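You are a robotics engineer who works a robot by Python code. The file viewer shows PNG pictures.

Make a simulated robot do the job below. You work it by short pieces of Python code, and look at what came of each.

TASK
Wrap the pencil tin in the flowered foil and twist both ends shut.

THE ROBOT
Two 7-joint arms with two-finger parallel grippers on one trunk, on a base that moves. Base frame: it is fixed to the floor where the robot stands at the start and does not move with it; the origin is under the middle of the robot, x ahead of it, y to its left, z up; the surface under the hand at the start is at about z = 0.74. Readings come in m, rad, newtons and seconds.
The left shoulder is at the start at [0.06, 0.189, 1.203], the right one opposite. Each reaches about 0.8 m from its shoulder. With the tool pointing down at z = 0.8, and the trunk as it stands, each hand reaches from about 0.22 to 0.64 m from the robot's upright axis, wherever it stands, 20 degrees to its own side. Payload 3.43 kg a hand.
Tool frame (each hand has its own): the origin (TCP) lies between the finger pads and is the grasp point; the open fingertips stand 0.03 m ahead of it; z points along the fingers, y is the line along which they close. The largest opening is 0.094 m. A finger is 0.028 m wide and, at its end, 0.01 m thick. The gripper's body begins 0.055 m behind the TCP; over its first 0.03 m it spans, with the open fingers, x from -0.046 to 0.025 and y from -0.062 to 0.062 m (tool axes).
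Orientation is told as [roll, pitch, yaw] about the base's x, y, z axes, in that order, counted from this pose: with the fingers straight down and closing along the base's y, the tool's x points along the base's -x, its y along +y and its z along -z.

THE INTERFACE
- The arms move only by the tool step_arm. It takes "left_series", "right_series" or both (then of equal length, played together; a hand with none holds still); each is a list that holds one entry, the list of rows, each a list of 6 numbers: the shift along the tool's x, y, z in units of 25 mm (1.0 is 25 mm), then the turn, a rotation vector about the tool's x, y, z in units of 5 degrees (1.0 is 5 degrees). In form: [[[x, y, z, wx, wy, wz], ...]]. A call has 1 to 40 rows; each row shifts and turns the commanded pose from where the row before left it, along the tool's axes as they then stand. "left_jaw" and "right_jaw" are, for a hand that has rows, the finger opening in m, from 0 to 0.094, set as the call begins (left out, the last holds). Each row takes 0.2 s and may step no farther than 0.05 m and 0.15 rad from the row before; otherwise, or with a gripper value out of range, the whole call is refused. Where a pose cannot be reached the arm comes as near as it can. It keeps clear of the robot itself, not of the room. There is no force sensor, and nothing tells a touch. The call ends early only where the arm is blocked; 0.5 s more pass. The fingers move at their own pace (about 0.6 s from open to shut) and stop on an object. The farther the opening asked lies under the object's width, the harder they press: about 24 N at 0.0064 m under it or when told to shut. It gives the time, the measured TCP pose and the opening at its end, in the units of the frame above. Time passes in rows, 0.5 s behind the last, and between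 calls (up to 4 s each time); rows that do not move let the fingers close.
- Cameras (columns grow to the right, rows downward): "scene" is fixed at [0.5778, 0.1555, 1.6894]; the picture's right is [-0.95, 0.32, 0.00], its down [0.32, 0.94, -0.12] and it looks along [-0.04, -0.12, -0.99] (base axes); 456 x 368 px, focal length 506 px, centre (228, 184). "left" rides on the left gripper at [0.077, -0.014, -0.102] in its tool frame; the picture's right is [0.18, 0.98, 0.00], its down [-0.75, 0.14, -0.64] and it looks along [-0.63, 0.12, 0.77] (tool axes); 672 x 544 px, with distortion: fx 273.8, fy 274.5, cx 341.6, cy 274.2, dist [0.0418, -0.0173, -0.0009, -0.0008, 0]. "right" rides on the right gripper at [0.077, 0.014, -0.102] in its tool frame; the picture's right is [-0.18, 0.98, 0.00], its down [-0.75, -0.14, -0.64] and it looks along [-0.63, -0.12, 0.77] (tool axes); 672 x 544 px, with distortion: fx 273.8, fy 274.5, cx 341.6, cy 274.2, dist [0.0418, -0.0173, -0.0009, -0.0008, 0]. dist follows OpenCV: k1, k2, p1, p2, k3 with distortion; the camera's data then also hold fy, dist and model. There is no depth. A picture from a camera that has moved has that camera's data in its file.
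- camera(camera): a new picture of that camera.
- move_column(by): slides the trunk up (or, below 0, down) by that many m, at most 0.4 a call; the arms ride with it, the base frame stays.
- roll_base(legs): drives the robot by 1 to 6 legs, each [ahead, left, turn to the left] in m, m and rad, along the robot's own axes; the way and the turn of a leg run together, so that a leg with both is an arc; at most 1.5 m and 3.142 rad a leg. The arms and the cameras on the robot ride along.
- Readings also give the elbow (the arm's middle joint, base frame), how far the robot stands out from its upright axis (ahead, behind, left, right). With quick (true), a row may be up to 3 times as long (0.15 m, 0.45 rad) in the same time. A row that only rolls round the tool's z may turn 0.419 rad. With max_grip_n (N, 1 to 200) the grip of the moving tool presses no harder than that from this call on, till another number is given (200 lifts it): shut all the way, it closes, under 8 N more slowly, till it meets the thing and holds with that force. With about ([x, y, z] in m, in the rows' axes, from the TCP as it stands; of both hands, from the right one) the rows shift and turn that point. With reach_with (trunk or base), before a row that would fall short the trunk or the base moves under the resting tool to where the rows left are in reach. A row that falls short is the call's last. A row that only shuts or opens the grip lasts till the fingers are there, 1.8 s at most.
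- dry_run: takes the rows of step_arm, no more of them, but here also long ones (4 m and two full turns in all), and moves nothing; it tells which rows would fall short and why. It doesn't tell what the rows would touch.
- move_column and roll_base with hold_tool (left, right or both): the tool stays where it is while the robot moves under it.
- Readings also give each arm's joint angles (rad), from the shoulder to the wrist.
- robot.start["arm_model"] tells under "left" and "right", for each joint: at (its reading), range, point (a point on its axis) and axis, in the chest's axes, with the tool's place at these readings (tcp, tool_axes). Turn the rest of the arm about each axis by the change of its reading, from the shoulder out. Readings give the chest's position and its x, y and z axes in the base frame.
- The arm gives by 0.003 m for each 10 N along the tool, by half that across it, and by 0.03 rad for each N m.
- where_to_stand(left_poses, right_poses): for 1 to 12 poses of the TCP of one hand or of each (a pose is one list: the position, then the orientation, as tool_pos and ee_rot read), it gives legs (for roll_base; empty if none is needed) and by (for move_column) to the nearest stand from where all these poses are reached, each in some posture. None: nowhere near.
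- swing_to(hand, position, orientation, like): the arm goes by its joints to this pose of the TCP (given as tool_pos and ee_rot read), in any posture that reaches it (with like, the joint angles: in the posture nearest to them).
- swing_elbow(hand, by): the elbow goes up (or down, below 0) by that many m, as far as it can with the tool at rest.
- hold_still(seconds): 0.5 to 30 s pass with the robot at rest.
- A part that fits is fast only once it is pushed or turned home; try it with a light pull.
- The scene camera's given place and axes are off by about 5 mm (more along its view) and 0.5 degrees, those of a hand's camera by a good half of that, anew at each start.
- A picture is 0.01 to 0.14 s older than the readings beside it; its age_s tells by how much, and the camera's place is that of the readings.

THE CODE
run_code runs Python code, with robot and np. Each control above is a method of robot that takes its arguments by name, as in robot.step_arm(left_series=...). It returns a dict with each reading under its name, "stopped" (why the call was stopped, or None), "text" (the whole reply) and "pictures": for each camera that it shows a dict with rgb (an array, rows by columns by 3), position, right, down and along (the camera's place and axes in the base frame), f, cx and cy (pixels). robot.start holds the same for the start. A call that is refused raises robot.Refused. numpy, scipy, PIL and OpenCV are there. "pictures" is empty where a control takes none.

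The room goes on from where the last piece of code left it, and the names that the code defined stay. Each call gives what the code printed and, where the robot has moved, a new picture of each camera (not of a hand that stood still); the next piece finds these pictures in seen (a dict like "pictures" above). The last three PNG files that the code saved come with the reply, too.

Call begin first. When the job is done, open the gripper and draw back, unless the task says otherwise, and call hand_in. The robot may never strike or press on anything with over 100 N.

Request:
begin()

```text
The code runs in /workdir/runs/start0.
clock: 0.0
left_tool_pos: [0.3927, 0.2384, 1.0636]
left_ee_rot: [0.0, 0.0, 0.0]
left_gripper_width: 0.0937
left_joint angles: [0.148, 0.234, 0.333, 1.969, 0.0, 0.606, -0.148]
left_elbow: [0.2107, 0.2113, 1.4736]
right_tool_pos: [0.3389, -0.0922, 1.0729]
right_ee_rot: [0.001, 0.002, 0.001]
right_gripper_width: 0.0941
right_joint angles: [-0.333, 0.103, 0.361, 2.114, 0.0, 0.565, 0.332]
right_elbow: [0.1737, -0.149, 1.4862]
trunk travel left (down, up): [-0.775, 0.215]
robot x, y, heading: [-0.0019, 0.0036, -0.001]
stands out: [0.439, 0.23, 0.301, 0.272]
chest position: [0.0015, 0.0001, 1.2013]
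chest axes: [[1.0, 0.0, -0.0012], [0.0, 1.0, -0.0004], [0.0012, 0.0004, 1.0]]
at 0 s; pictures: scene, right, left
```

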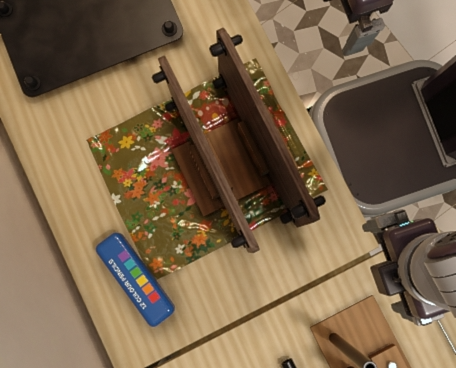

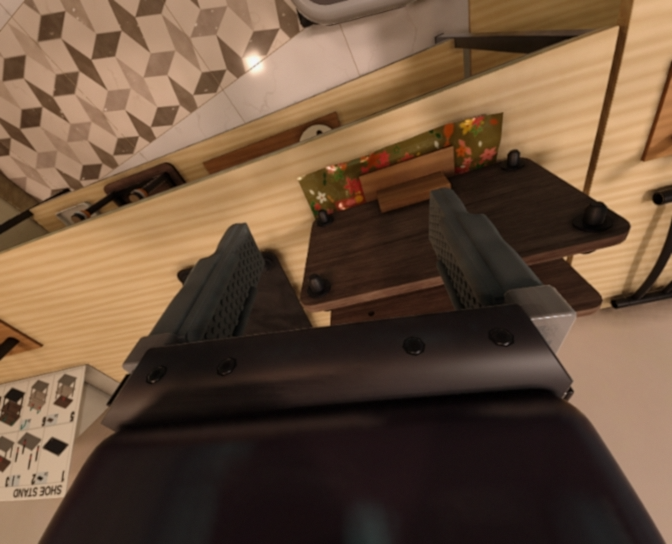

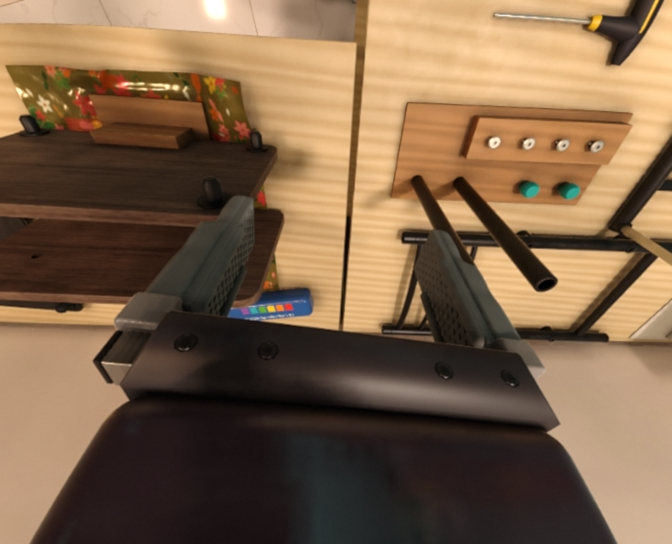

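```python
import os, json
from PIL import Image
print(os.getcwd(), os.listdir('.'))
print({k:(v if k!='pictures' else None) for k,v in robot.start.items()})
P=robot.start['pictures']
for k,p in P.items():
    print(k,{a:b for a,b in p.items() if a!='rgb'})
im=Image.fromarray(P['scene']['rgb']); im.resize((im.width*3,im.height*3),Image.LANCZOS).save('s.png')
im=Image.fromarray(P['left']['rgb']); im.resize((im.width*2,im.height*2),Image.LANCZOS).save('l.png')
im=Image.fromarray(P['right']['rgb']); im.resize((im.width*2,im.height*2),Image.LANCZOS).save('r.png')
print([m for m in dir(robot) if not m.startswith('_')])
```

```text
/workdir/runs/start0 ['now.json', '.link', '.new', '.mark', '.shown', 'printed.txt', 'pics']
{'stopped': None, 'text': 'clock: 0.0\nleft_tool_pos: [0.3927, 0.2384, 1.0636]\nleft_ee_rot: [0.0, 0.0, 0.0]\nleft_gripper_width: 0.0937\nleft_joint angles: [0.148, 0.234, 0.333, 1.969, 0.0, 0.606, -0.148]\nleft_elbow: [0.2107, 0.2113, 1.4736]\nright_tool_pos: [0.3389, -0.0922, 1.0729]\nright_ee_rot: [0.001, 0.002, 0.001]\nright_gripper_width: 0.0941\nright_joint angles: [-0.333, 0.103, 0.361, 2.114, 0.0, 0.565, 0.332]\nright_elbow: [0.1737, -0.149, 1.4862]\ntrunk travel left (down, up): [-0.775, 0.215]\nrobot x, y, heading: [-0.0019, 0.0036, -0.001]\nstands out: [0.439, 0.23, 0.301, 0.272]\nchest position: [0.0015, 0.0001, 1.2013]\nchest axes: [[1.0, 0.0, -0.0012], [0.0, 1.0, -0.0004], [0.0012, 0.0004, 1.0]]', 'clock': 0.0, 'left_tool_pos': [0.3927, 0.2384, 1.0636], 'left_ee_rot': [0.0, 0.0, 0.0], 'left_gripper_width': 0.0937, 'left_joint angles': [0.148, 0.234, 0.333, 1.969, 0.0, 0.606, -0.148], 'left_elbow': [0.2107, 0.2113, 1.4736], 'right_tool_pos': [0.3389, -0.0922, 1.0729], 'right_ee_rot': [0.001, 0.002, 0.001], 'right_gripper_width': 0.0941, 'right_joint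 angles': [-0.333, 0.103, 0.361, 2.114, 0.0, 0.565, 0.332], 'right_elbow': [0.1737, -0.149, 1.4862], 'trunk travel left (down, up)': [-0.775, 0.215], 'robot x, y, heading': [-0.0019, 0.0036, -0.001], 'stands out': [0.439, 0.23, 0.301, 0.272], 'chest position': [0.0015, 0.0001, 1.2013], 'chest axes': [[1.0, 0.0, -0.0012], [0.0, 1.0, -0.0004], [0.0012, 0.0004, 1.0]], 'pictures': None, 'arm_model': {'left': {'at': [0.14888, 0.23422, 0.33301, 1.96803, -0.00017, 0.60633, -0.14888], 'range': [[-2.25147, 2.25147], [-0.31416, 2.70526], [-0.45379, 1.65806], [0.03491, 2.56563], [-2.86234, 2.86234], [-2.00713, 0.95993], [-3.00197, 3.00197]], 'point': [[0.0587, 0.1884, -0.0995], [0.0586, 0.1884, 0.0005], [0.0949, 0.1938, 0.155], [0.208, 0.2107, 0.2704], [0.285, 0.2223, 0.2191], [0.3889, 0.2379, 0.0681], [0.3889, 0.2379, -0.0019]], 'axis': [[-0.0012, -0.0004, 1.0], [-0.1484, 0.9889, 0.0002], [-0.1484, 0.9889, 0.0002], [-0.1484, 0.9889, 0.0002], [-0.5645, -0.0849, 0.8211], [-0.1483, 0.9889, 0.0003], [-0.0012, -0.0004, 1.0]], 'slides': [False, False, False, False, False, False, False], 'tcp': [0.3891, 0.238, -0.1369], 'tool_axes': [[-1.0, 0.0, -0.0012], [0.0, 1.0, 0.0004], [0.0012, 0.0004, -1.0]]}, 'right': {'at': [-0.33249, 0.10315, 0.36059, 2.1129, 0.0, 0.56496, 0.33249], 'range': [[-2.25147, 2.25147], [-0.31416, 2.70526], [-0.45379, 1.65806], [0.03491, 2.56563], [-2.86234, 2.86234], [-2.00713, 0.95993], [-3.00197, 3.00197]], 'point': [[0.0587, -0.1893, -0.0996], [0.0586, -0.1893, 0.0004], [0.0739, -0.184, 0.1583], [0.1702, -0.1508, 0.2849], [0.2417, -0.1261, 0.2305], [0.335, -0.0938, 0.0753], [0.3351, -0.0938, 0.0053]], 'axis': [[0.0012, 0.0004, -1.0], [-0.3264, 0.9452, 0.0], [-0.3264, 0.9452, 0.0], [-0.3264, 0.9452, 0.0], [0.5071, 0.1751, -0.8439], [-0.3264, 0.9452, 0.0], [0.0013,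 0.0004, -1.0]], 'slides': [False, False, False, False, False, False, False], 'tcp': [0.3352, -0.0938, -0.1297], 'tool_axes': [[-1.0, -0.0001, -0.0013], [-0.0001, 1.0, 0.0004], [0.0013, 0.0004, -1.0]]}}}
scene {'position': array([0.5778, 0.1555, 1.6894]), 'right': array([-0.9474,  0.3201,  0.    ]), 'down': array([ 0.3177,  0.9403, -0.1223]), 'along': array([-0.0392, -0.1159, -0.9925]), 'f': 505.5, 'cx': 228.0, 'cy': 184.0, 'age_s': 0.031}
right {'position': array([ 0.2608, -0.0775,  1.1723]), 'right': array([ 1.839e-01,  9.829e-01, -8.000e-04]), 'down': array([ 0.7548, -0.1407,  0.6407]), 'along': array([ 0.6296, -0.1184, -0.7678]), 'f': 273.8, 'cx': 341.6, 'cy': 274.2, 'fy': 274.5, 'dist': array([ 0.0418, -0.0173, -0.0009, -0.0008,  0.    ]), 'model': 'radial', 'age_s': 0.042}
left {'position': array([0.3141, 0.2242, 1.166 ]), 'right': array([-1.837e-01,  9.830e-01, -2.000e-04]), 'down': array([0.7551, 0.1412, 0.6402]), 'along': array([ 0.6293,  0.1174, -0.7683]), 'f': 273.8, 'cx': 341.6, 'cy': 274.2, 'fy': 274.5, 'dist': array([ 0.0418, -0.0173, -0.0009, -0.0008,  0.    ]), 'model': 'radial', 'age_s': 0.04}
['Refused', 'start']
at 0 s; pictures: s.png, l.png, r.png
```

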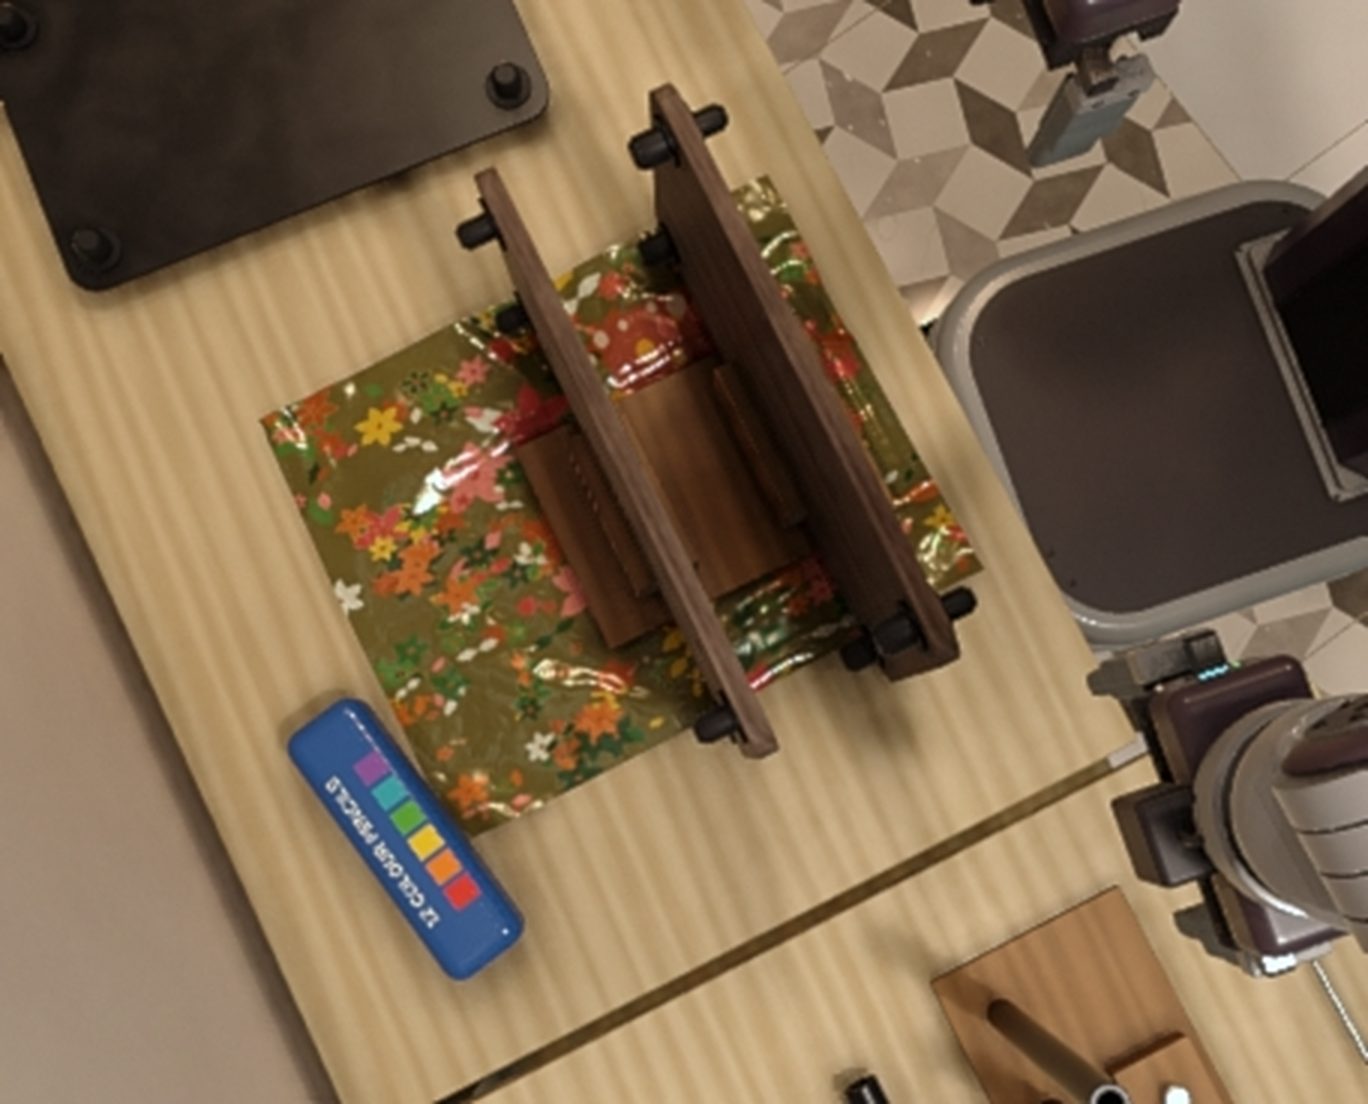

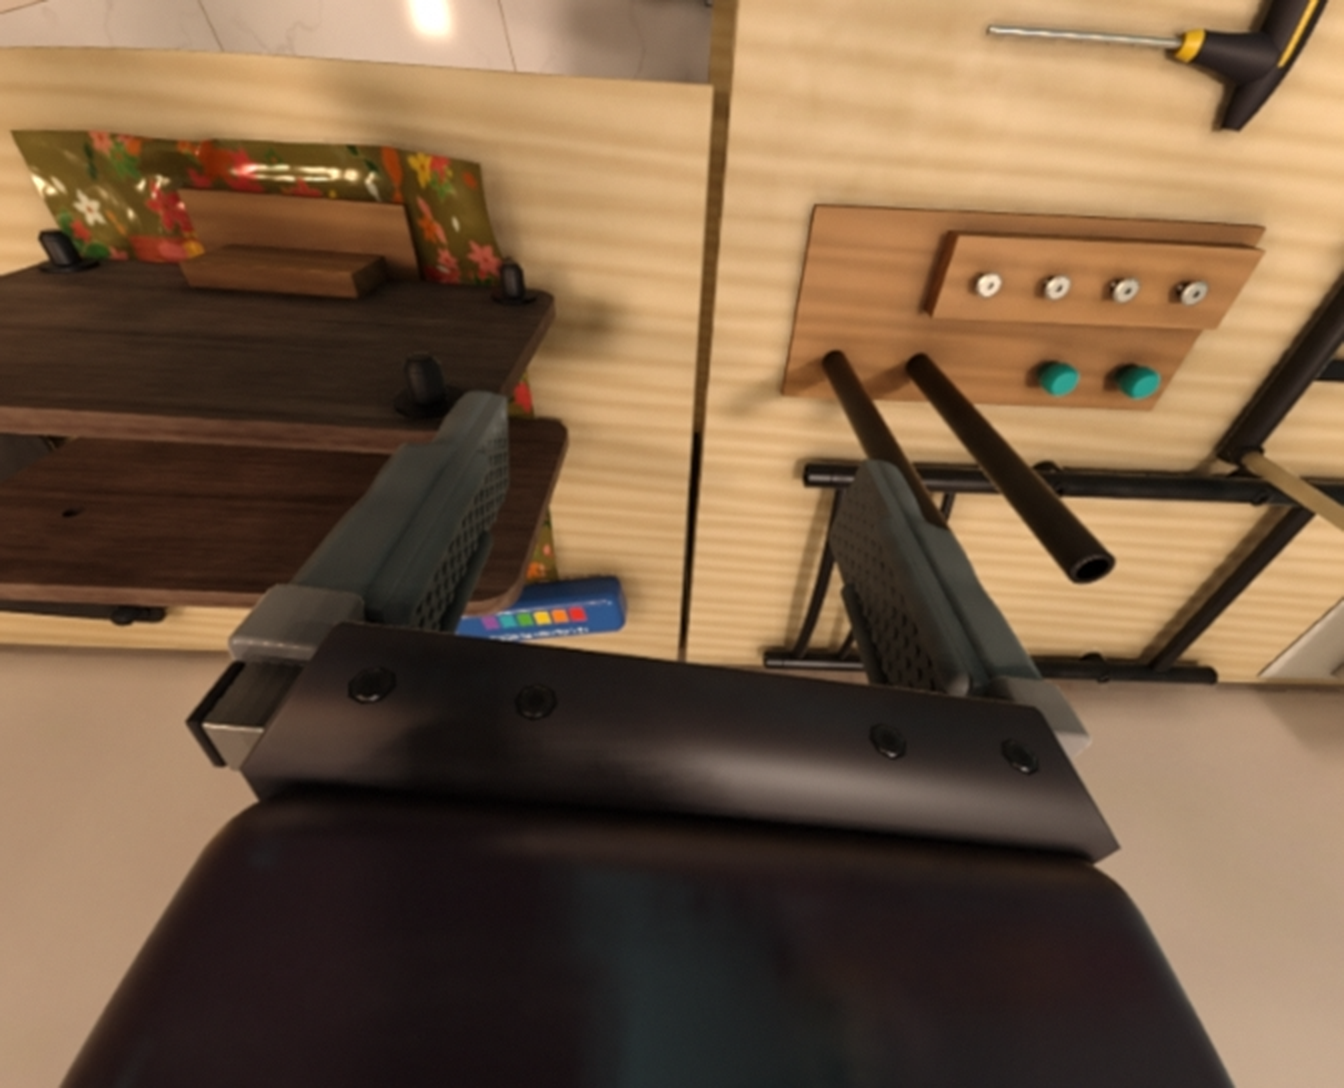

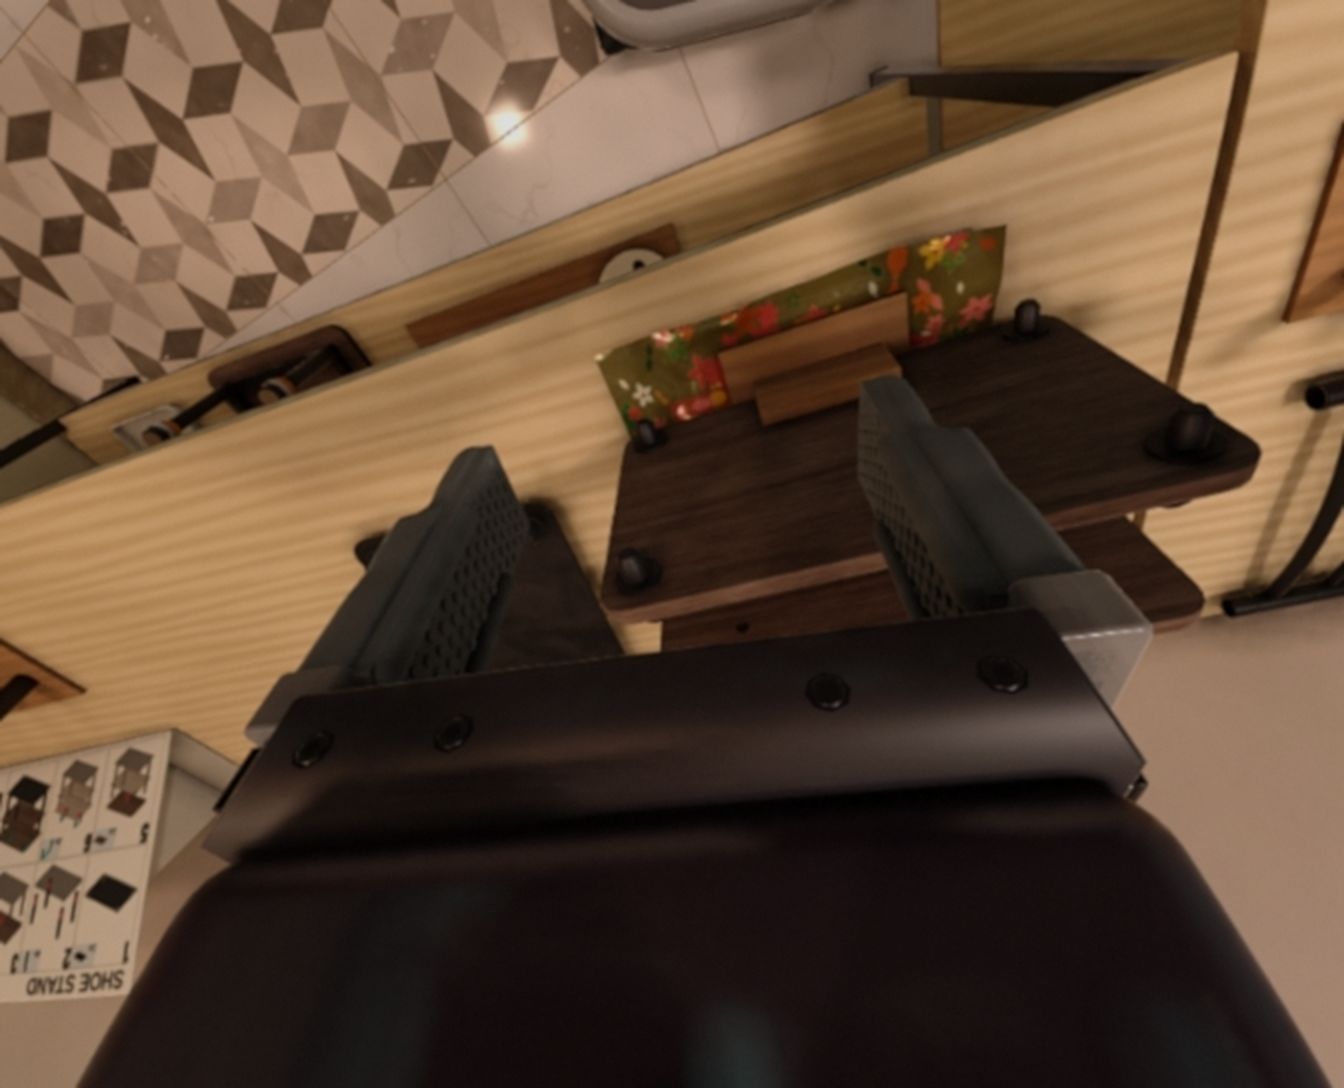

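```python
import cv2
from scipy.spatial.transform import Rotation as Rot, Slerp
np.set_printoptions(precision=4,suppress=True,linewidth=160)
R0=np.diag([-1.,1,-1])
def ray(p,u,v):
    if 'dist' in p:
        K=np.array([[p['f'],0,p['cx']],[0,p['fy'],p['cy']],[0,0,1]])
        x,y=cv2.undistortPoints(np.array([[[u,v]]],float),K,np.array(p['dist'],float))[0,0]
    else: x,y=(u-p['cx'])/p['f'],(v-p['cy'])/p['f']
    d=np.array(p['right'])*x+np.array(p['down'])*y+np.array(p['along'])
    return np.array(p['position']),d/np.linalg.norm(d)
def onz(p,u,v,z=0.74):
    o,d=ray(p,u,v); return o+d*(z-o[2])/d[2]
def proj(p,X):
    X=np.atleast_2d(X)-p['position']
    c=np.stack([X@p['right'],X@p['down'],X@p['along']],1)
    x,y=c[:,0]/c[:,2],c[:,1]/c[:,2]
    if 'dist' in p:
        k1,k2,p1,p2,k3=p['dist']; r2=x*x+y*y; g=1+k1*r2+k2*r2*r2
        x,y=x*g+2*p1*x*y+p2*(r2+2*x*x),y*g+p1*(r2+2*y*y)+2*p2*x*y
    return np.stack([p['f']*x+p['cx'],p.get('fy',p['f'])*y+p['cy']],1)
def tri(*obs):
    A=np.zeros((3,3));b=np.zeros(3);L=[]
    for p,u,v in obs:
        o,d=ray(p,u,v);M=np.eye(3)-np.outer(d,d);A+=M;b+=M@o;L.append((o,M))
    X=np.linalg.solve(A,b)
    return X,[round(float(np.linalg.norm(M@(X-o))),4) for o,M in L]
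def save(p,name,box=None,k=2):
    im=Image.fromarray(p['rgb'])
    if box: im=im.crop(box)
    im.resize((int(im.width*k),int(im.height*k)),Image.LANCZOS).save(name)
P0=robot.start['pictures']
s=P0['scene']
for n,(u,v) in dict(f1=(262,420),f2=(768,175),f3=(983,570),f4=(472,835),rack1=(513,447),rack2=(612,648),edgeN=(750,0),edgeN2=(1110,690),edgeF=(0,355),edgeF2=(340,1100),gap=(1110,765),gap2=(440,1100),blk1=(85,290),blk2=(548,110)).items():
    print(n,onz(s,u/3,v/3))
for n,(u,v) in dict(t1=(283,737),t2=(358,692),t3=(528,935),t4=(457,987)).items(): print(n,onz(s,u/3,v/3,0.765))
print(tri((s,983/3,570/3),(P0['left'],480/2,163/2),(P0['right'],1005/2,226/2)))
print(tri((s,768/3,175/3),(P0['left'],12/2,131/2),(P0['right'],597/2,356/2)))
print('rack near corners',tri((P0['left'],178/2,190/2),(P0['right'],719/2,353/2)),tri((P0['left'],405/2,205/2),(P0['right'],906/2,292/2)))
print('board top',tri((s,955/3,655/3),(P0['right'],1250/2,450/2)))
```

```text
f1 [ 0.7681 -0.1218  0.74  ]
f2 [ 0.4094 -0.172   0.74  ]
f3 [0.3655 0.1157 0.74  ]
f4 [0.7204 0.1694 0.74  ]
rack1 [ 0.6218 -0.054   0.74  ]
rack2 [0.6024 0.0876 0.74  ]
edgeN [ 0.3814 -0.2894  0.74  ]
edgeN2 [0.3163 0.2119 0.74  ]
edgeF [ 0.915  -0.2163  0.74  ]
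edgeF2 [0.8438 0.294  0.74  ]
gap [0.3327 0.2553 0.74  ]
gap2 [0.7866 0.3134 0.74  ]
blk1 [ 0.8516 -0.2401  0.74  ]
blk2 [ 0.5313 -0.2599  0.74  ]
t1 [0.8073 0.0767 0.765 ]
t2 [0.7563 0.0653 0.765 ]
t3 [0.7029 0.2356 0.765 ]
t4 [0.7521 0.2508 0.765 ]
(array([0.3711, 0.1141, 0.7632]), [0.0027, 0.0028, 0.0019])
(array([ 0.4098, -0.1733,  0.7416]), [0.0018, 0.0023, 0.0022])
rack near corners (array([ 0.424 , -0.0799,  0.7463]), [0.0027, 0.0027]) (array([0.4056, 0.0591, 0.7462]), [0.0021, 0.0021])
board top (array([0.439 , 0.1587, 0.9423]), [0.001, 0.001])
at 0 s; pictures: none, as the robot has not moved
```

```python
ST=dict(robot.start)
def upd(r):
    for k,v in r.items():
        if k!='pictures': ST[k]=v
    return r
def RR(r,p,y): return Rot.from_euler('xyz',[r,p,y],degrees=True).as_matrix()@R0
def eul(R): return Rot.from_matrix(R@R0.T).as_euler('xyz')
def pose(h): return np.array(ST[h+'_tool_pos']),Rot.from_euler('xyz',ST[h+'_ee_rot']).as_matrix()@R0
def nsteps(a,b,step,ang):
    return max(1,int(np.ceil(np.linalg.norm(b[0]-a[0])/step-1e-6)),int(np.ceil(Rot.from_matrix(a[1].T@b[1]).magnitude()/ang-1e-6)))
def interp(a,b,n):
    rv=Rot.from_matrix(a[1].T@b[1]).as_rotvec()
    return [(a[0]+(b[0]-a[0])*t,a[1]@Rot.from_rotvec(rv*t).as_matrix()) for t in np.arange(1,n+1)/n]
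def torows(a,path):
    rows=[]
    for b in path:
        rows.append([float(x) for x in list(a[1].T@(b[0]-a[0])/0.025)+list(Rot.from_matrix(a[1].T@b[1]).as_rotvec()/np.radians(5))]); a=b
    return rows
def show():
    for h in ('left','right'):
        print(h,np.array(ST[h+'_tool_pos']),np.degrees(ST[h+'_ee_rot']).round(1),'w',ST[h+'_gripper_width'],'q',ST[h+'_joint angles'],'el',ST[h+'_elbow'])
    print('t',ST['clock'],'base',ST['robot x, y, heading'],'chest',ST['chest position'],'stopped',ST['stopped'])
L=P0['left']
print('pole bases',onz(L,835/2,360/2,0.75),onz(L,915/2,362/2,0.75))
print('pole top',tri((L,1090/2,565/2),(s,1110/3,1098/3)))
print('tray',onz(L,815/2,205/2,0.746),onz(L,783/2,393/2,0.746),'frame',onz(L,805/2,475/2,0.76),onz(L,765/2,658/2,0.76))
R_=P0['right']
print('blk',tri((R_,535/2,515/2),(s,505/3,85/3)))
print('boards',tri((s,765/3,755/3),(R_,1195/2,610/2)), tri((s,662/3,88/3),(R_,615/2,615/2)))
print('instr',onz(R_,172/2,730/2,0.9),onz(R_,172/2,730/2,0.74),'other',onz(R_,85/2,690/2,0.74))
print(open('now.json').read()[:600])
import time
```

```text
pole bases [0.4498 0.3676 0.75  ] [0.4405 0.4281 0.75  ]
pole top (array([0.4352, 0.3803, 1.005 ]), [0.0233, 0.0233])
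tray [0.3578 0.3195 0.746 ] [0.4838 0.3376 0.746 ] frame [0.5461 0.3748 0.76  ] [0.7909 0.4093 0.76  ]
blk (array([ 0.5526, -0.285 ,  0.7332]), [0.0031, 0.0031])
boards (array([0.5448, 0.1732, 0.9462]), [0.0029, 0.0029]) (array([ 0.4832, -0.1595,  0.9525]), [0.0, 0.0])
instr [ 0.6045 -0.5925  0.9   ] [ 0.8064 -0.895   0.74  ] other [ 0.7068 -0.9338  0.74  ]
{"scene": "pics/001_scene", "right": "pics/001_right", "left": "pics/001_left"}
at 0 s; pictures: none, as the robot has not moved
```

```python
def go(left=None,right=None,step=0.02,ang=0.1,n=None,lj=None,rj=None,dry=False,**kw):
    # left/right: (pos,R) or list of such way points
    T={}
    for h,t in (('left',left),('right',right)):
        if t is None: continue
        if isinstance(t,tuple): t=[t]
        T[h]=[(np.array(p,float),R) for p,R in t]
    m=len(next(iter(T.values())))
    cur={h:pose(h) for h in T}; paths={h:[] for h in T}; a=dict(cur)
    for i in range(m):
        k=n or max(nsteps(a[h],T[h][i],step,ang) for h in T)
        for h in T: paths[h]+=interp(a[h],T[h][i],k); a[h]=T[h][i]
    N=len(next(iter(paths.values())))
    r=None
    for i0 in range(0,N,40):
        args={}
        for h in T:
            args[h+'_series']=[torows(pose(h) if (i0==0 or not dry) else paths[h][i0-1],paths[h][i0:i0+40])]
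        if dry:
            r=robot.dry_run(**args); print(r['text']); return r
        if lj is not None and 'left' in T: args['left_jaw']=lj
        if rj is not None and 'right' in T: args['right_jaw']=rj
        r=upd(robot.step_arm(**args,**kw))
        if r['stopped']: print('STOPPED',r['stopped']); break
    for h in T:
        p,R=pose(h); e=np.linalg.norm(p-T[h][-1][0]); ea=np.degrees(Rot.from_matrix(R.T@T[h][-1][1]).magnitude())
        if e>0.003 or ea>1.5: print('  off',h,p-T[h][-1][0],round(ea,1))
    return r
r=go(left=([0.50,0.20,1.08],RR(0,0,-80)),right=([0.52,-0.22,1.06],RR(0,0,95)))
print(r['text']); print(r['pictures'].keys())
```

```text
off right [-0.0051 -0.0014  0.0014] 0.2
clock: 4.5
left_tool_pos: [0.4992, 0.2006, 1.0808]
left_ee_rot: [-0.003, 0.0, -1.398]
left_gripper_width: 0.0937
left_joint angles: [0.026, 0.517, 0.208, 1.557, 0.002, 0.86, -1.424]
left_elbow: [0.2686, 0.1918, 1.4359]
right_tool_pos: [0.5149, -0.2214, 1.0614]
right_ee_rot: [0.002, 0.003, 1.656]
right_gripper_width: 0.0941
right_joint angles: [0.07, 0.6, 0.208, 1.478, -0.003, 0.853, -1.723]
right_elbow: [0.2902, -0.2064, 1.4179]
left joints allow a turn about the tool's z of: [1.571, -4.363]
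right joints allow a turn about the tool's z of: [4.712, -1.222]
trunk travel left (down, up): [-0.775, 0.215]
robot x, y, heading: [-0.0019, 0.0036, -0.001]
stands out: [0.58, 0.23, 0.301, 0.326]
chest position: [0.003, 0.0005, 1.2038]
chest axes: [[1.0, 0.0, -0.0022], [0.0, 1.0, 0.0001], [0.0022, -0.0001, 1.0]]
dict_keys([])
at 5 s; pictures: scene, right, left
```

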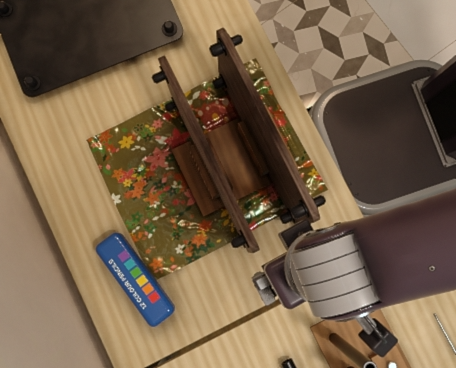

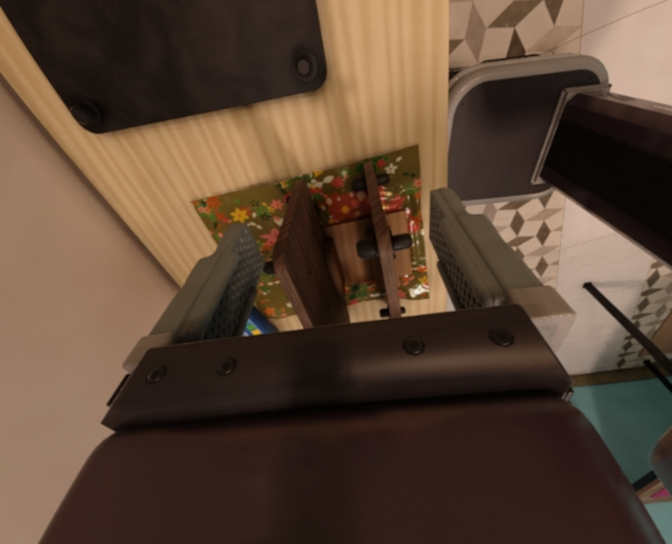

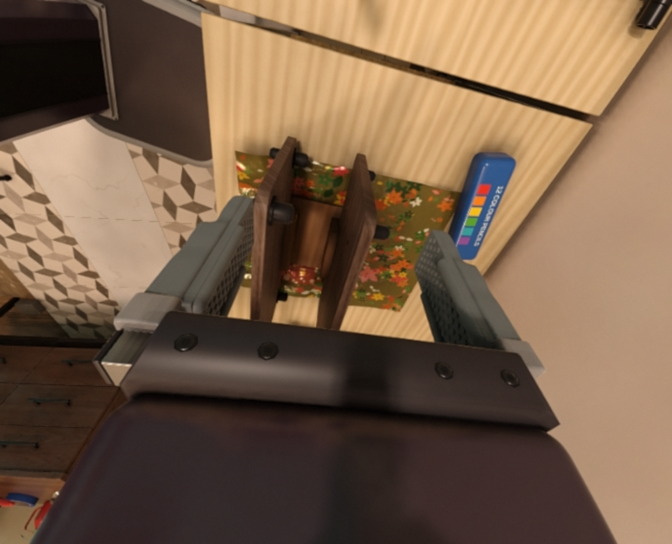

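```python
r=go(left=[([0.60,0.255,1.08],RR(0,0,-82)),([0.60,0.255,0.87],RR(0,0,-82))],right=[([0.50,-0.25,1.06],RR(0,0,97)),([0.50,-0.25,0.87],RR(0,0,97))])
show()
def cam(c): return robot.camera(camera=c)['pictures'][c]
A=cam('left');B=cam('right')
save(A,'l.png',(150,0,550,330),3);save(B,'r.png',(130,0,530,330),3)
```

```text
off left [-0.0554 -0.0324  0.2131] 0.9
  off right [0.0109 0.0148 0.1897] 1.3
left [0.5446 0.2226 1.0831] [  0.3   0.  -81.1] w 0.0937 q [0.07, 0.681, 0.14, 1.361, -0.003, 0.951, -1.484] el [0.2999, 0.2034, 1.4166]
right [ 0.5109 -0.2352  1.0597] [ 0.2  0.2 95.7] w 0.0941 q [0.103, 0.592, 0.232, 1.496, -0.003, 0.824, -1.772] el [0.2867, -0.2084, 1.4222]
t 6.5 base [-0.0019, 0.0036, -0.001] chest [0.0021, 0.0007, 1.2093] stopped None
at 7 s; pictures: scene, right, left, l.png, r.png
```

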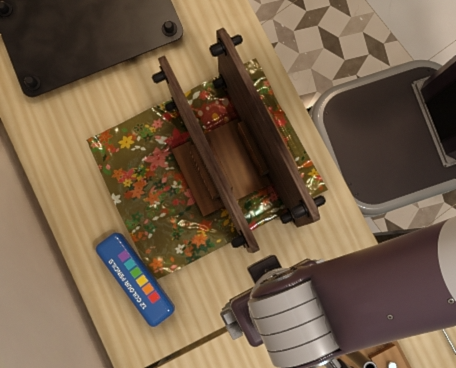

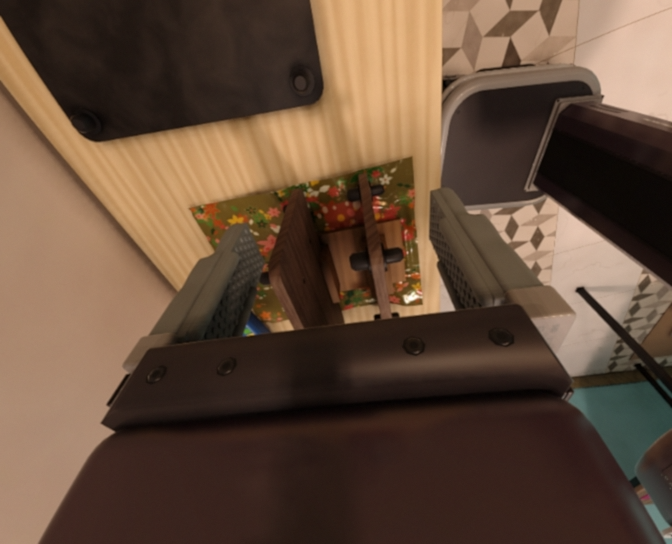

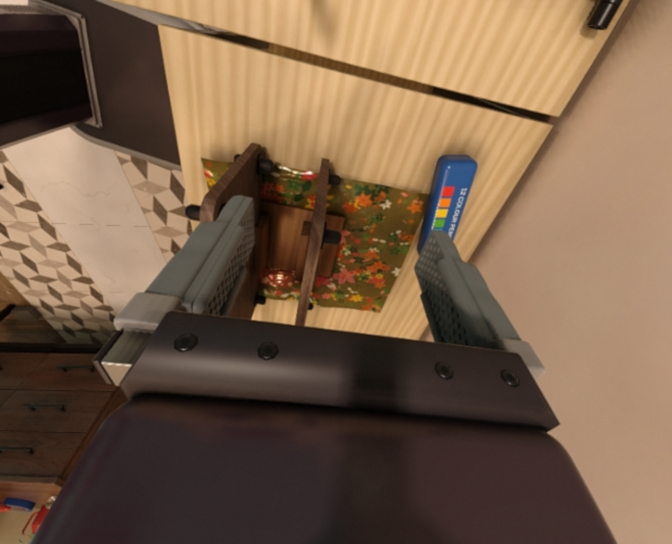

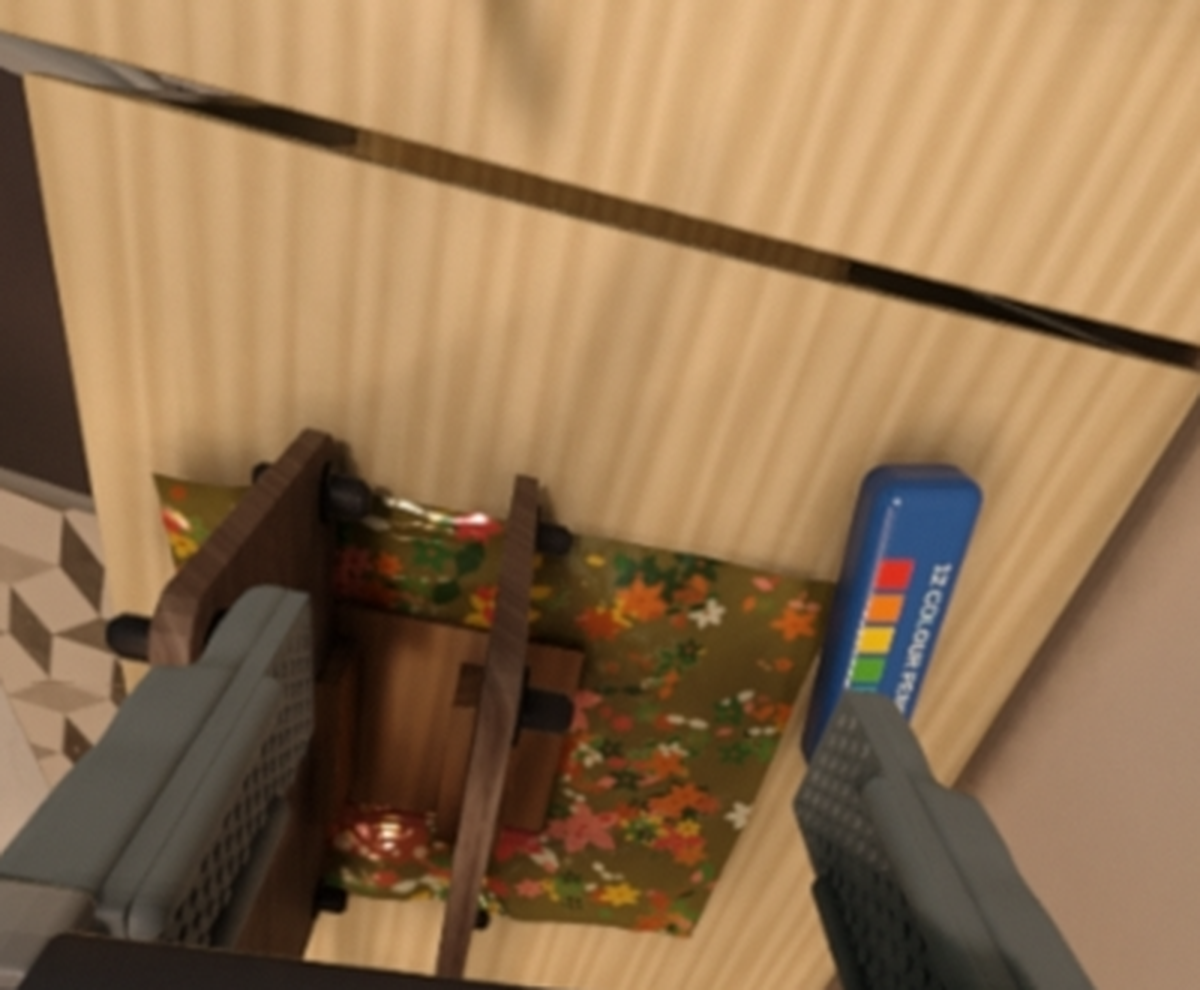

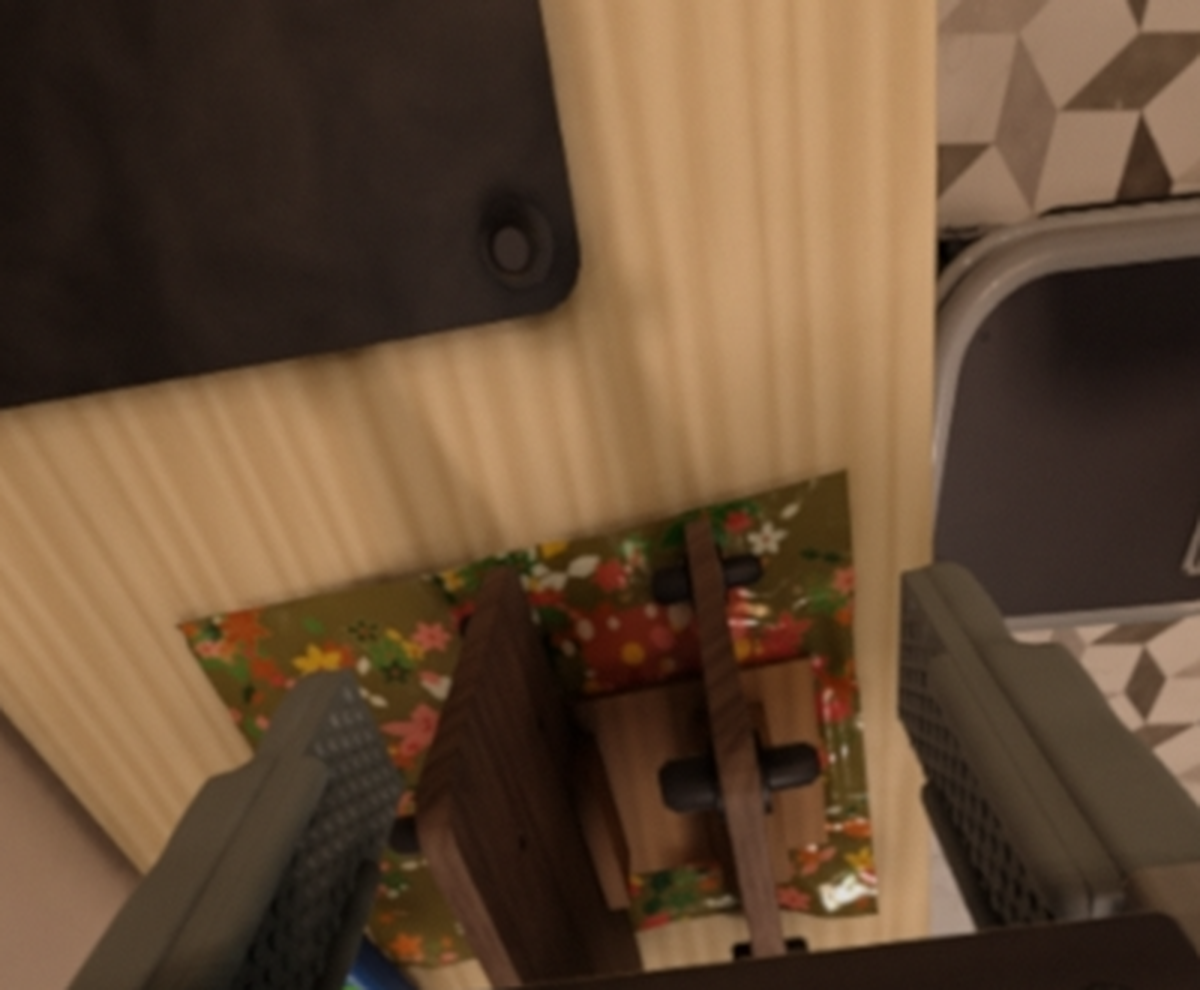

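```python
print(r['text']); print([k for k in r])
go(left=[([0.545,0.255,1.04],RR(0,0,-82)),([0.58,0.255,0.87],RR(0,0,-82))],right=[([0.50,-0.25,1.03],RR(0,0,97)),([0.50,-0.25,0.87],RR(0,0,97))],dry=True)
for h in ('left','right'):
    print(h, np.array(robot.start['arm_model'][h]['range']).round(2).tolist())
```

```text
clock: 6.5
left_tool_pos: [0.5446, 0.2226, 1.0831]
left_ee_rot: [0.006, 0.0, -1.416]
left_gripper_width: 0.0937
left_joint angles: [0.07, 0.681, 0.14, 1.361, -0.003, 0.951, -1.484]
left_elbow: [0.2999, 0.2034, 1.4166]
left hand out of reach, approached as far as the arm can: row 3 (row 3: joint 6 at its end (1 is at the shoulder); short by 0.005 m and 0.0 rad)
right_tool_pos: [0.5109, -0.2352, 1.0597]
right_ee_rot: [0.004, 0.003, 1.67]
right_gripper_width: 0.0941
right_joint angles: [0.103, 0.592, 0.232, 1.496, -0.003, 0.824, -1.772]
right_elbow: [0.2867, -0.2084, 1.4222]
left joints allow a turn about the tool's z of: [1.396, -4.363]
right joints allow a turn about the tool's z of: [4.712, -1.222]
trunk travel left (down, up): [-0.775, 0.215]
robot x, y, heading: [-0.0019, 0.0036, -0.001]
stands out: [0.608, 0.23, 0.324, 0.34]
chest position: [0.0021, 0.0007, 1.2093]
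chest axes: [[1.0, 0.0, -0.0023], [0.0, 1.0, 0.0], [0.0023, 0.0, 1.0]]
['stopped', 'text', 'clock', 'left_tool_pos', 'left_ee_rot', 'left_gripper_width', 'left_joint angles', 'left_elbow', 'left hand out of reach, approached as far as the arm can', 'right_tool_pos', 'right_ee_rot', 'right_gripper_width', 'right_joint angles', 'right_elbow', "left joints allow a turn about the tool's z of", "right joints allow a turn about the tool's z of", 'trunk travel left (down, up)', 'robot x, y, heading', 'stands out', 'chest position', 'chest axes', 'pictures']
every row is in reach
left [[-2.25, 2.25], [-0.31, 2.71], [-0.45, 1.66], [0.03, 2.57], [-2.86, 2.86], [-2.01, 0.96], [-3.0, 3.0]]
right [[-2.25, 2.25], [-0.31, 2.71], [-0.45, 1.66], [0.03, 2.57], [-2.86, 2.86], [-2.01, 0.96], [-3.0, 3.0]]
at 7 s; pictures: scene
```

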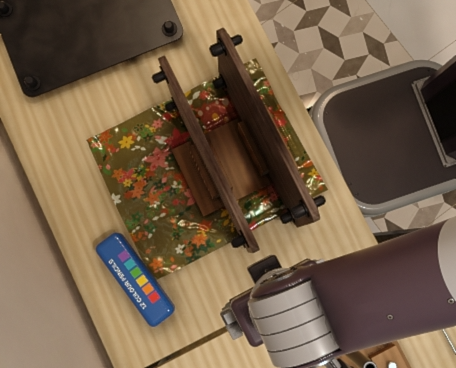

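```python
_go=go
def go(*a,**k):
    r=_go(*a,**k)
    if not k.get('dry'):
        for kk in r:
            if 'reach' in kk or 'block' in kk or 'short' in kk or 'bump' in kk: print('!!',kk,r[kk])
    return r
r=go(left=[([0.545,0.255,1.04],RR(0,0,-82)),([0.58,0.255,0.87],RR(0,0,-82))],right=[([0.50,-0.25,1.03],RR(0,0,97)),([0.50,-0.25,0.87],RR(0,0,97))])
show()
A=cam('left');B=cam('right')
save(A,'l.png',(150,0,550,330),3);save(B,'r.png',(130,0,530,330),3)
```

```text
off left [-0.0003  0.0044 -0.0014] 0.5
left [0.5797 0.2594 0.8686] [ -0.1   0.2 -81.6] w 0.0937 q [0.134, 1.239, 0.176, 0.983, -0.002, 0.74, -1.559] el [0.37, 0.231, 1.2517]
right [ 0.5006 -0.2489  0.8705] [-0.1 -0.2 97.1] w 0.0941 q [0.138, 0.951, 0.384, 1.356, 0.01, 0.447, -1.841] el [0.3475, -0.2269, 1.3052]
t 9.4 base [-0.0019, 0.0036, -0.001] chest [0.003, 0.0006, 1.2094] stopped None
at 9 s; pictures: scene, right, left, l.png, r.png
```

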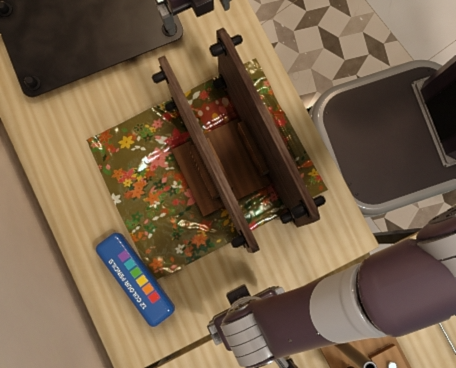

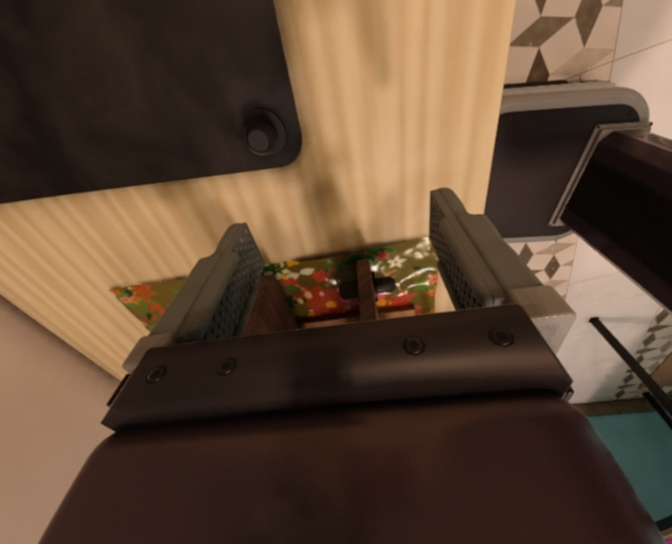

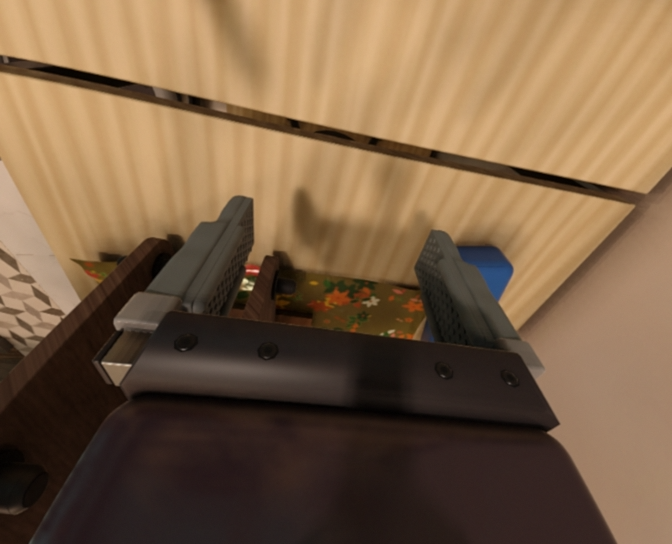

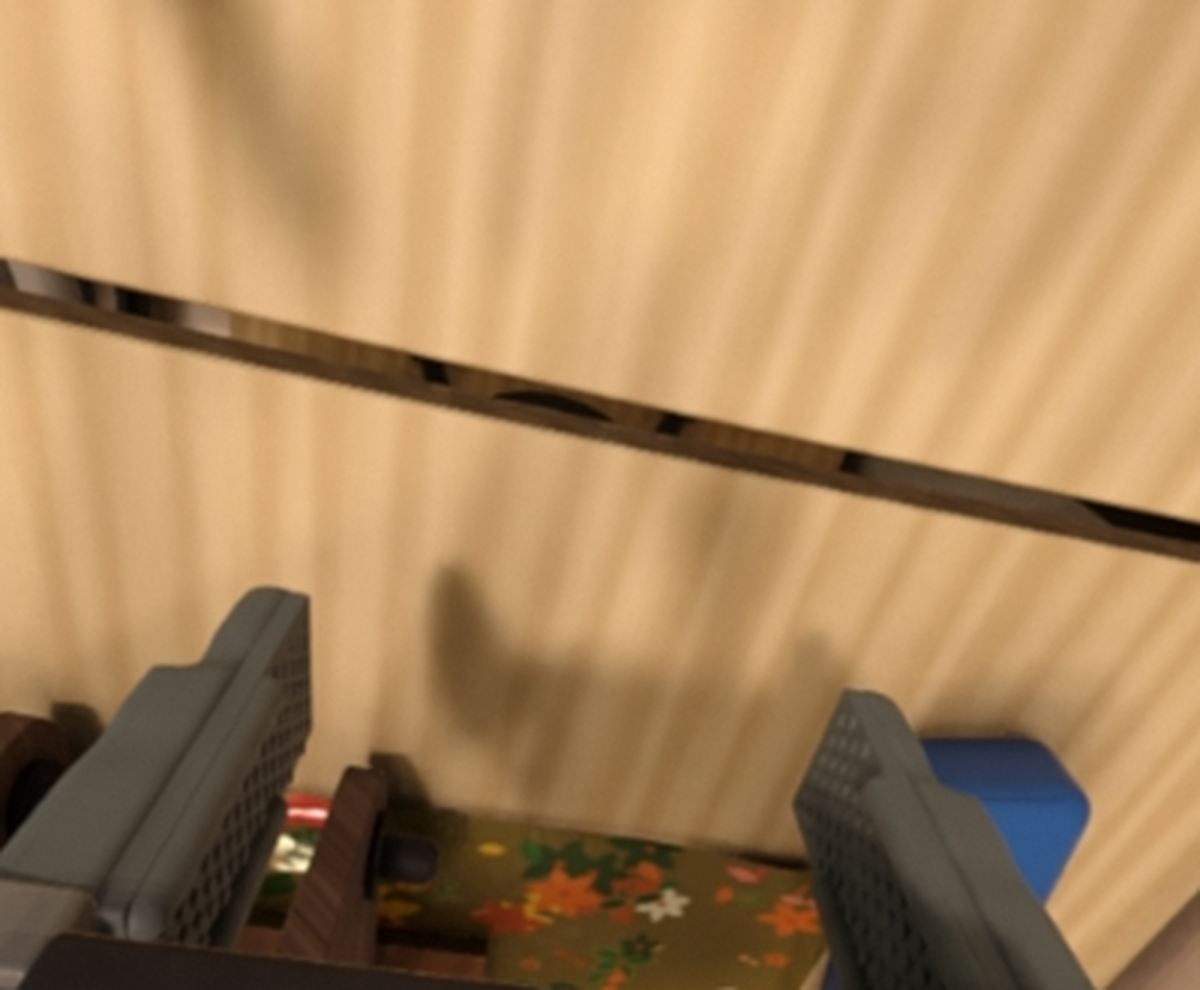

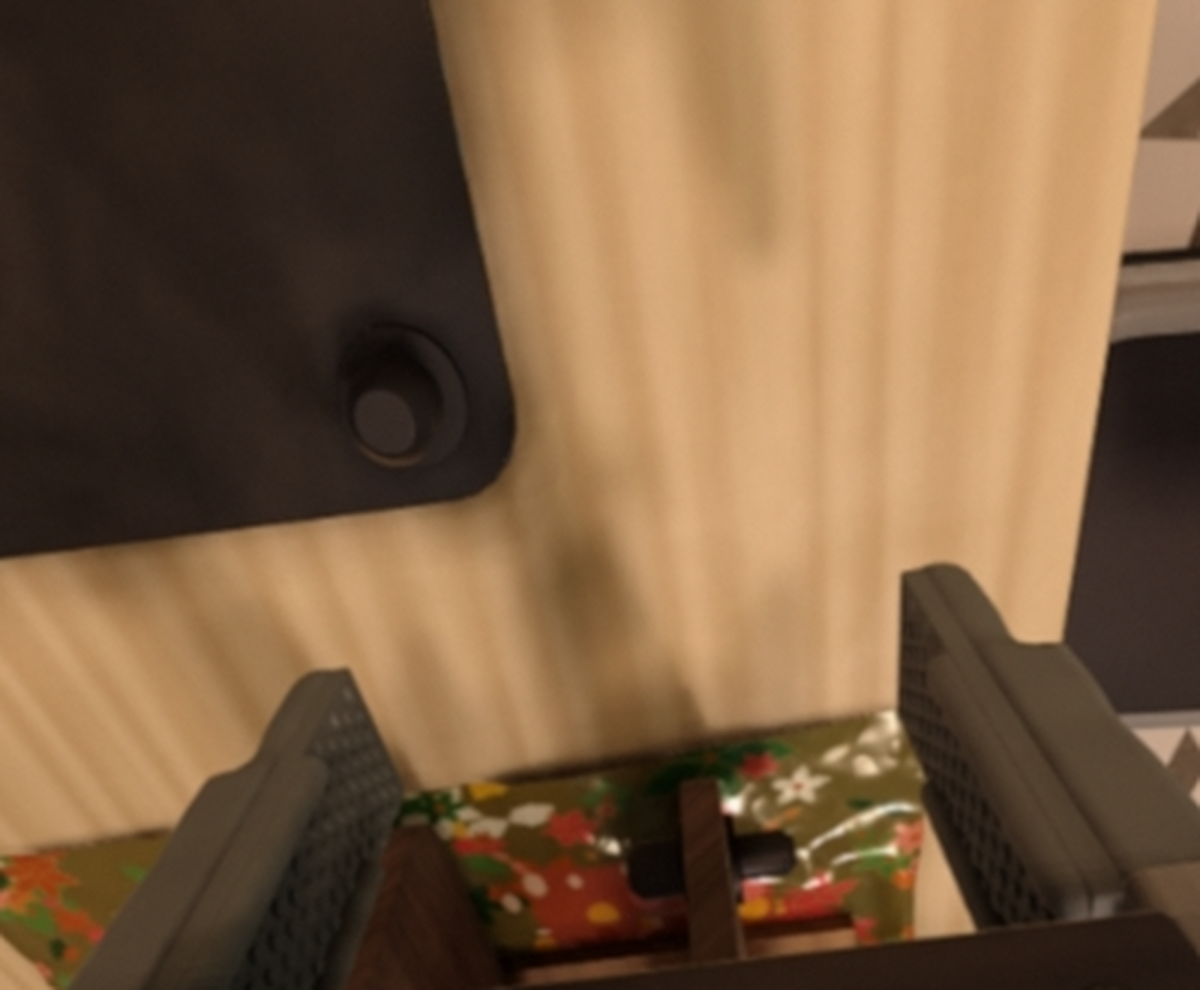

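```python
def Ty(d): return Rot.from_euler('y',d,degrees=True).as_matrix()
def Tx(d): return Rot.from_euler('x',d,degrees=True).as_matrix()
def Tz(d): return Rot.from_euler('z',d,degrees=True).as_matrix()
r=go(right=([0.53,-0.21,0.85],RR(0,0,97)@Ty(-40)))
show()
B=cam('right');save(B,'r.png',(130,0,530,330),3)
S1=cam('scene');S2=cam('scene')
save(S1,'s.png',(70,20,350,330),4)
```

```text
off right [-0.006  -0.0054  0.0041] 5.9
!! right hand out of reach, approached as far as the arm can row 7 (row 7: joint 6 at its end (1 is at the shoulder); short by 0.008 m and 0.105 rad)
left [0.5789 0.258  0.8687] [  0.2   0.  -81.6] w 0.0937 q [0.134, 1.29, 0.175, 0.948, -0.002, 0.726, -1.559] el [0.3725, 0.2322, 1.255]
right [ 0.524  -0.2154  0.8541] [ -0.7 -34.1  97.8] w 0.0941 q [0.29, 1.442, 0.007, 1.119, 0.684, 0.956, -2.503] el [0.3674, -0.2791, 1.234]
t 11.2 base [-0.0019, 0.0036, -0.001] chest [0.0039, -0.0001, 1.2277] stopped None
at 11 s; pictures: scene, right, r.png, s.png
```

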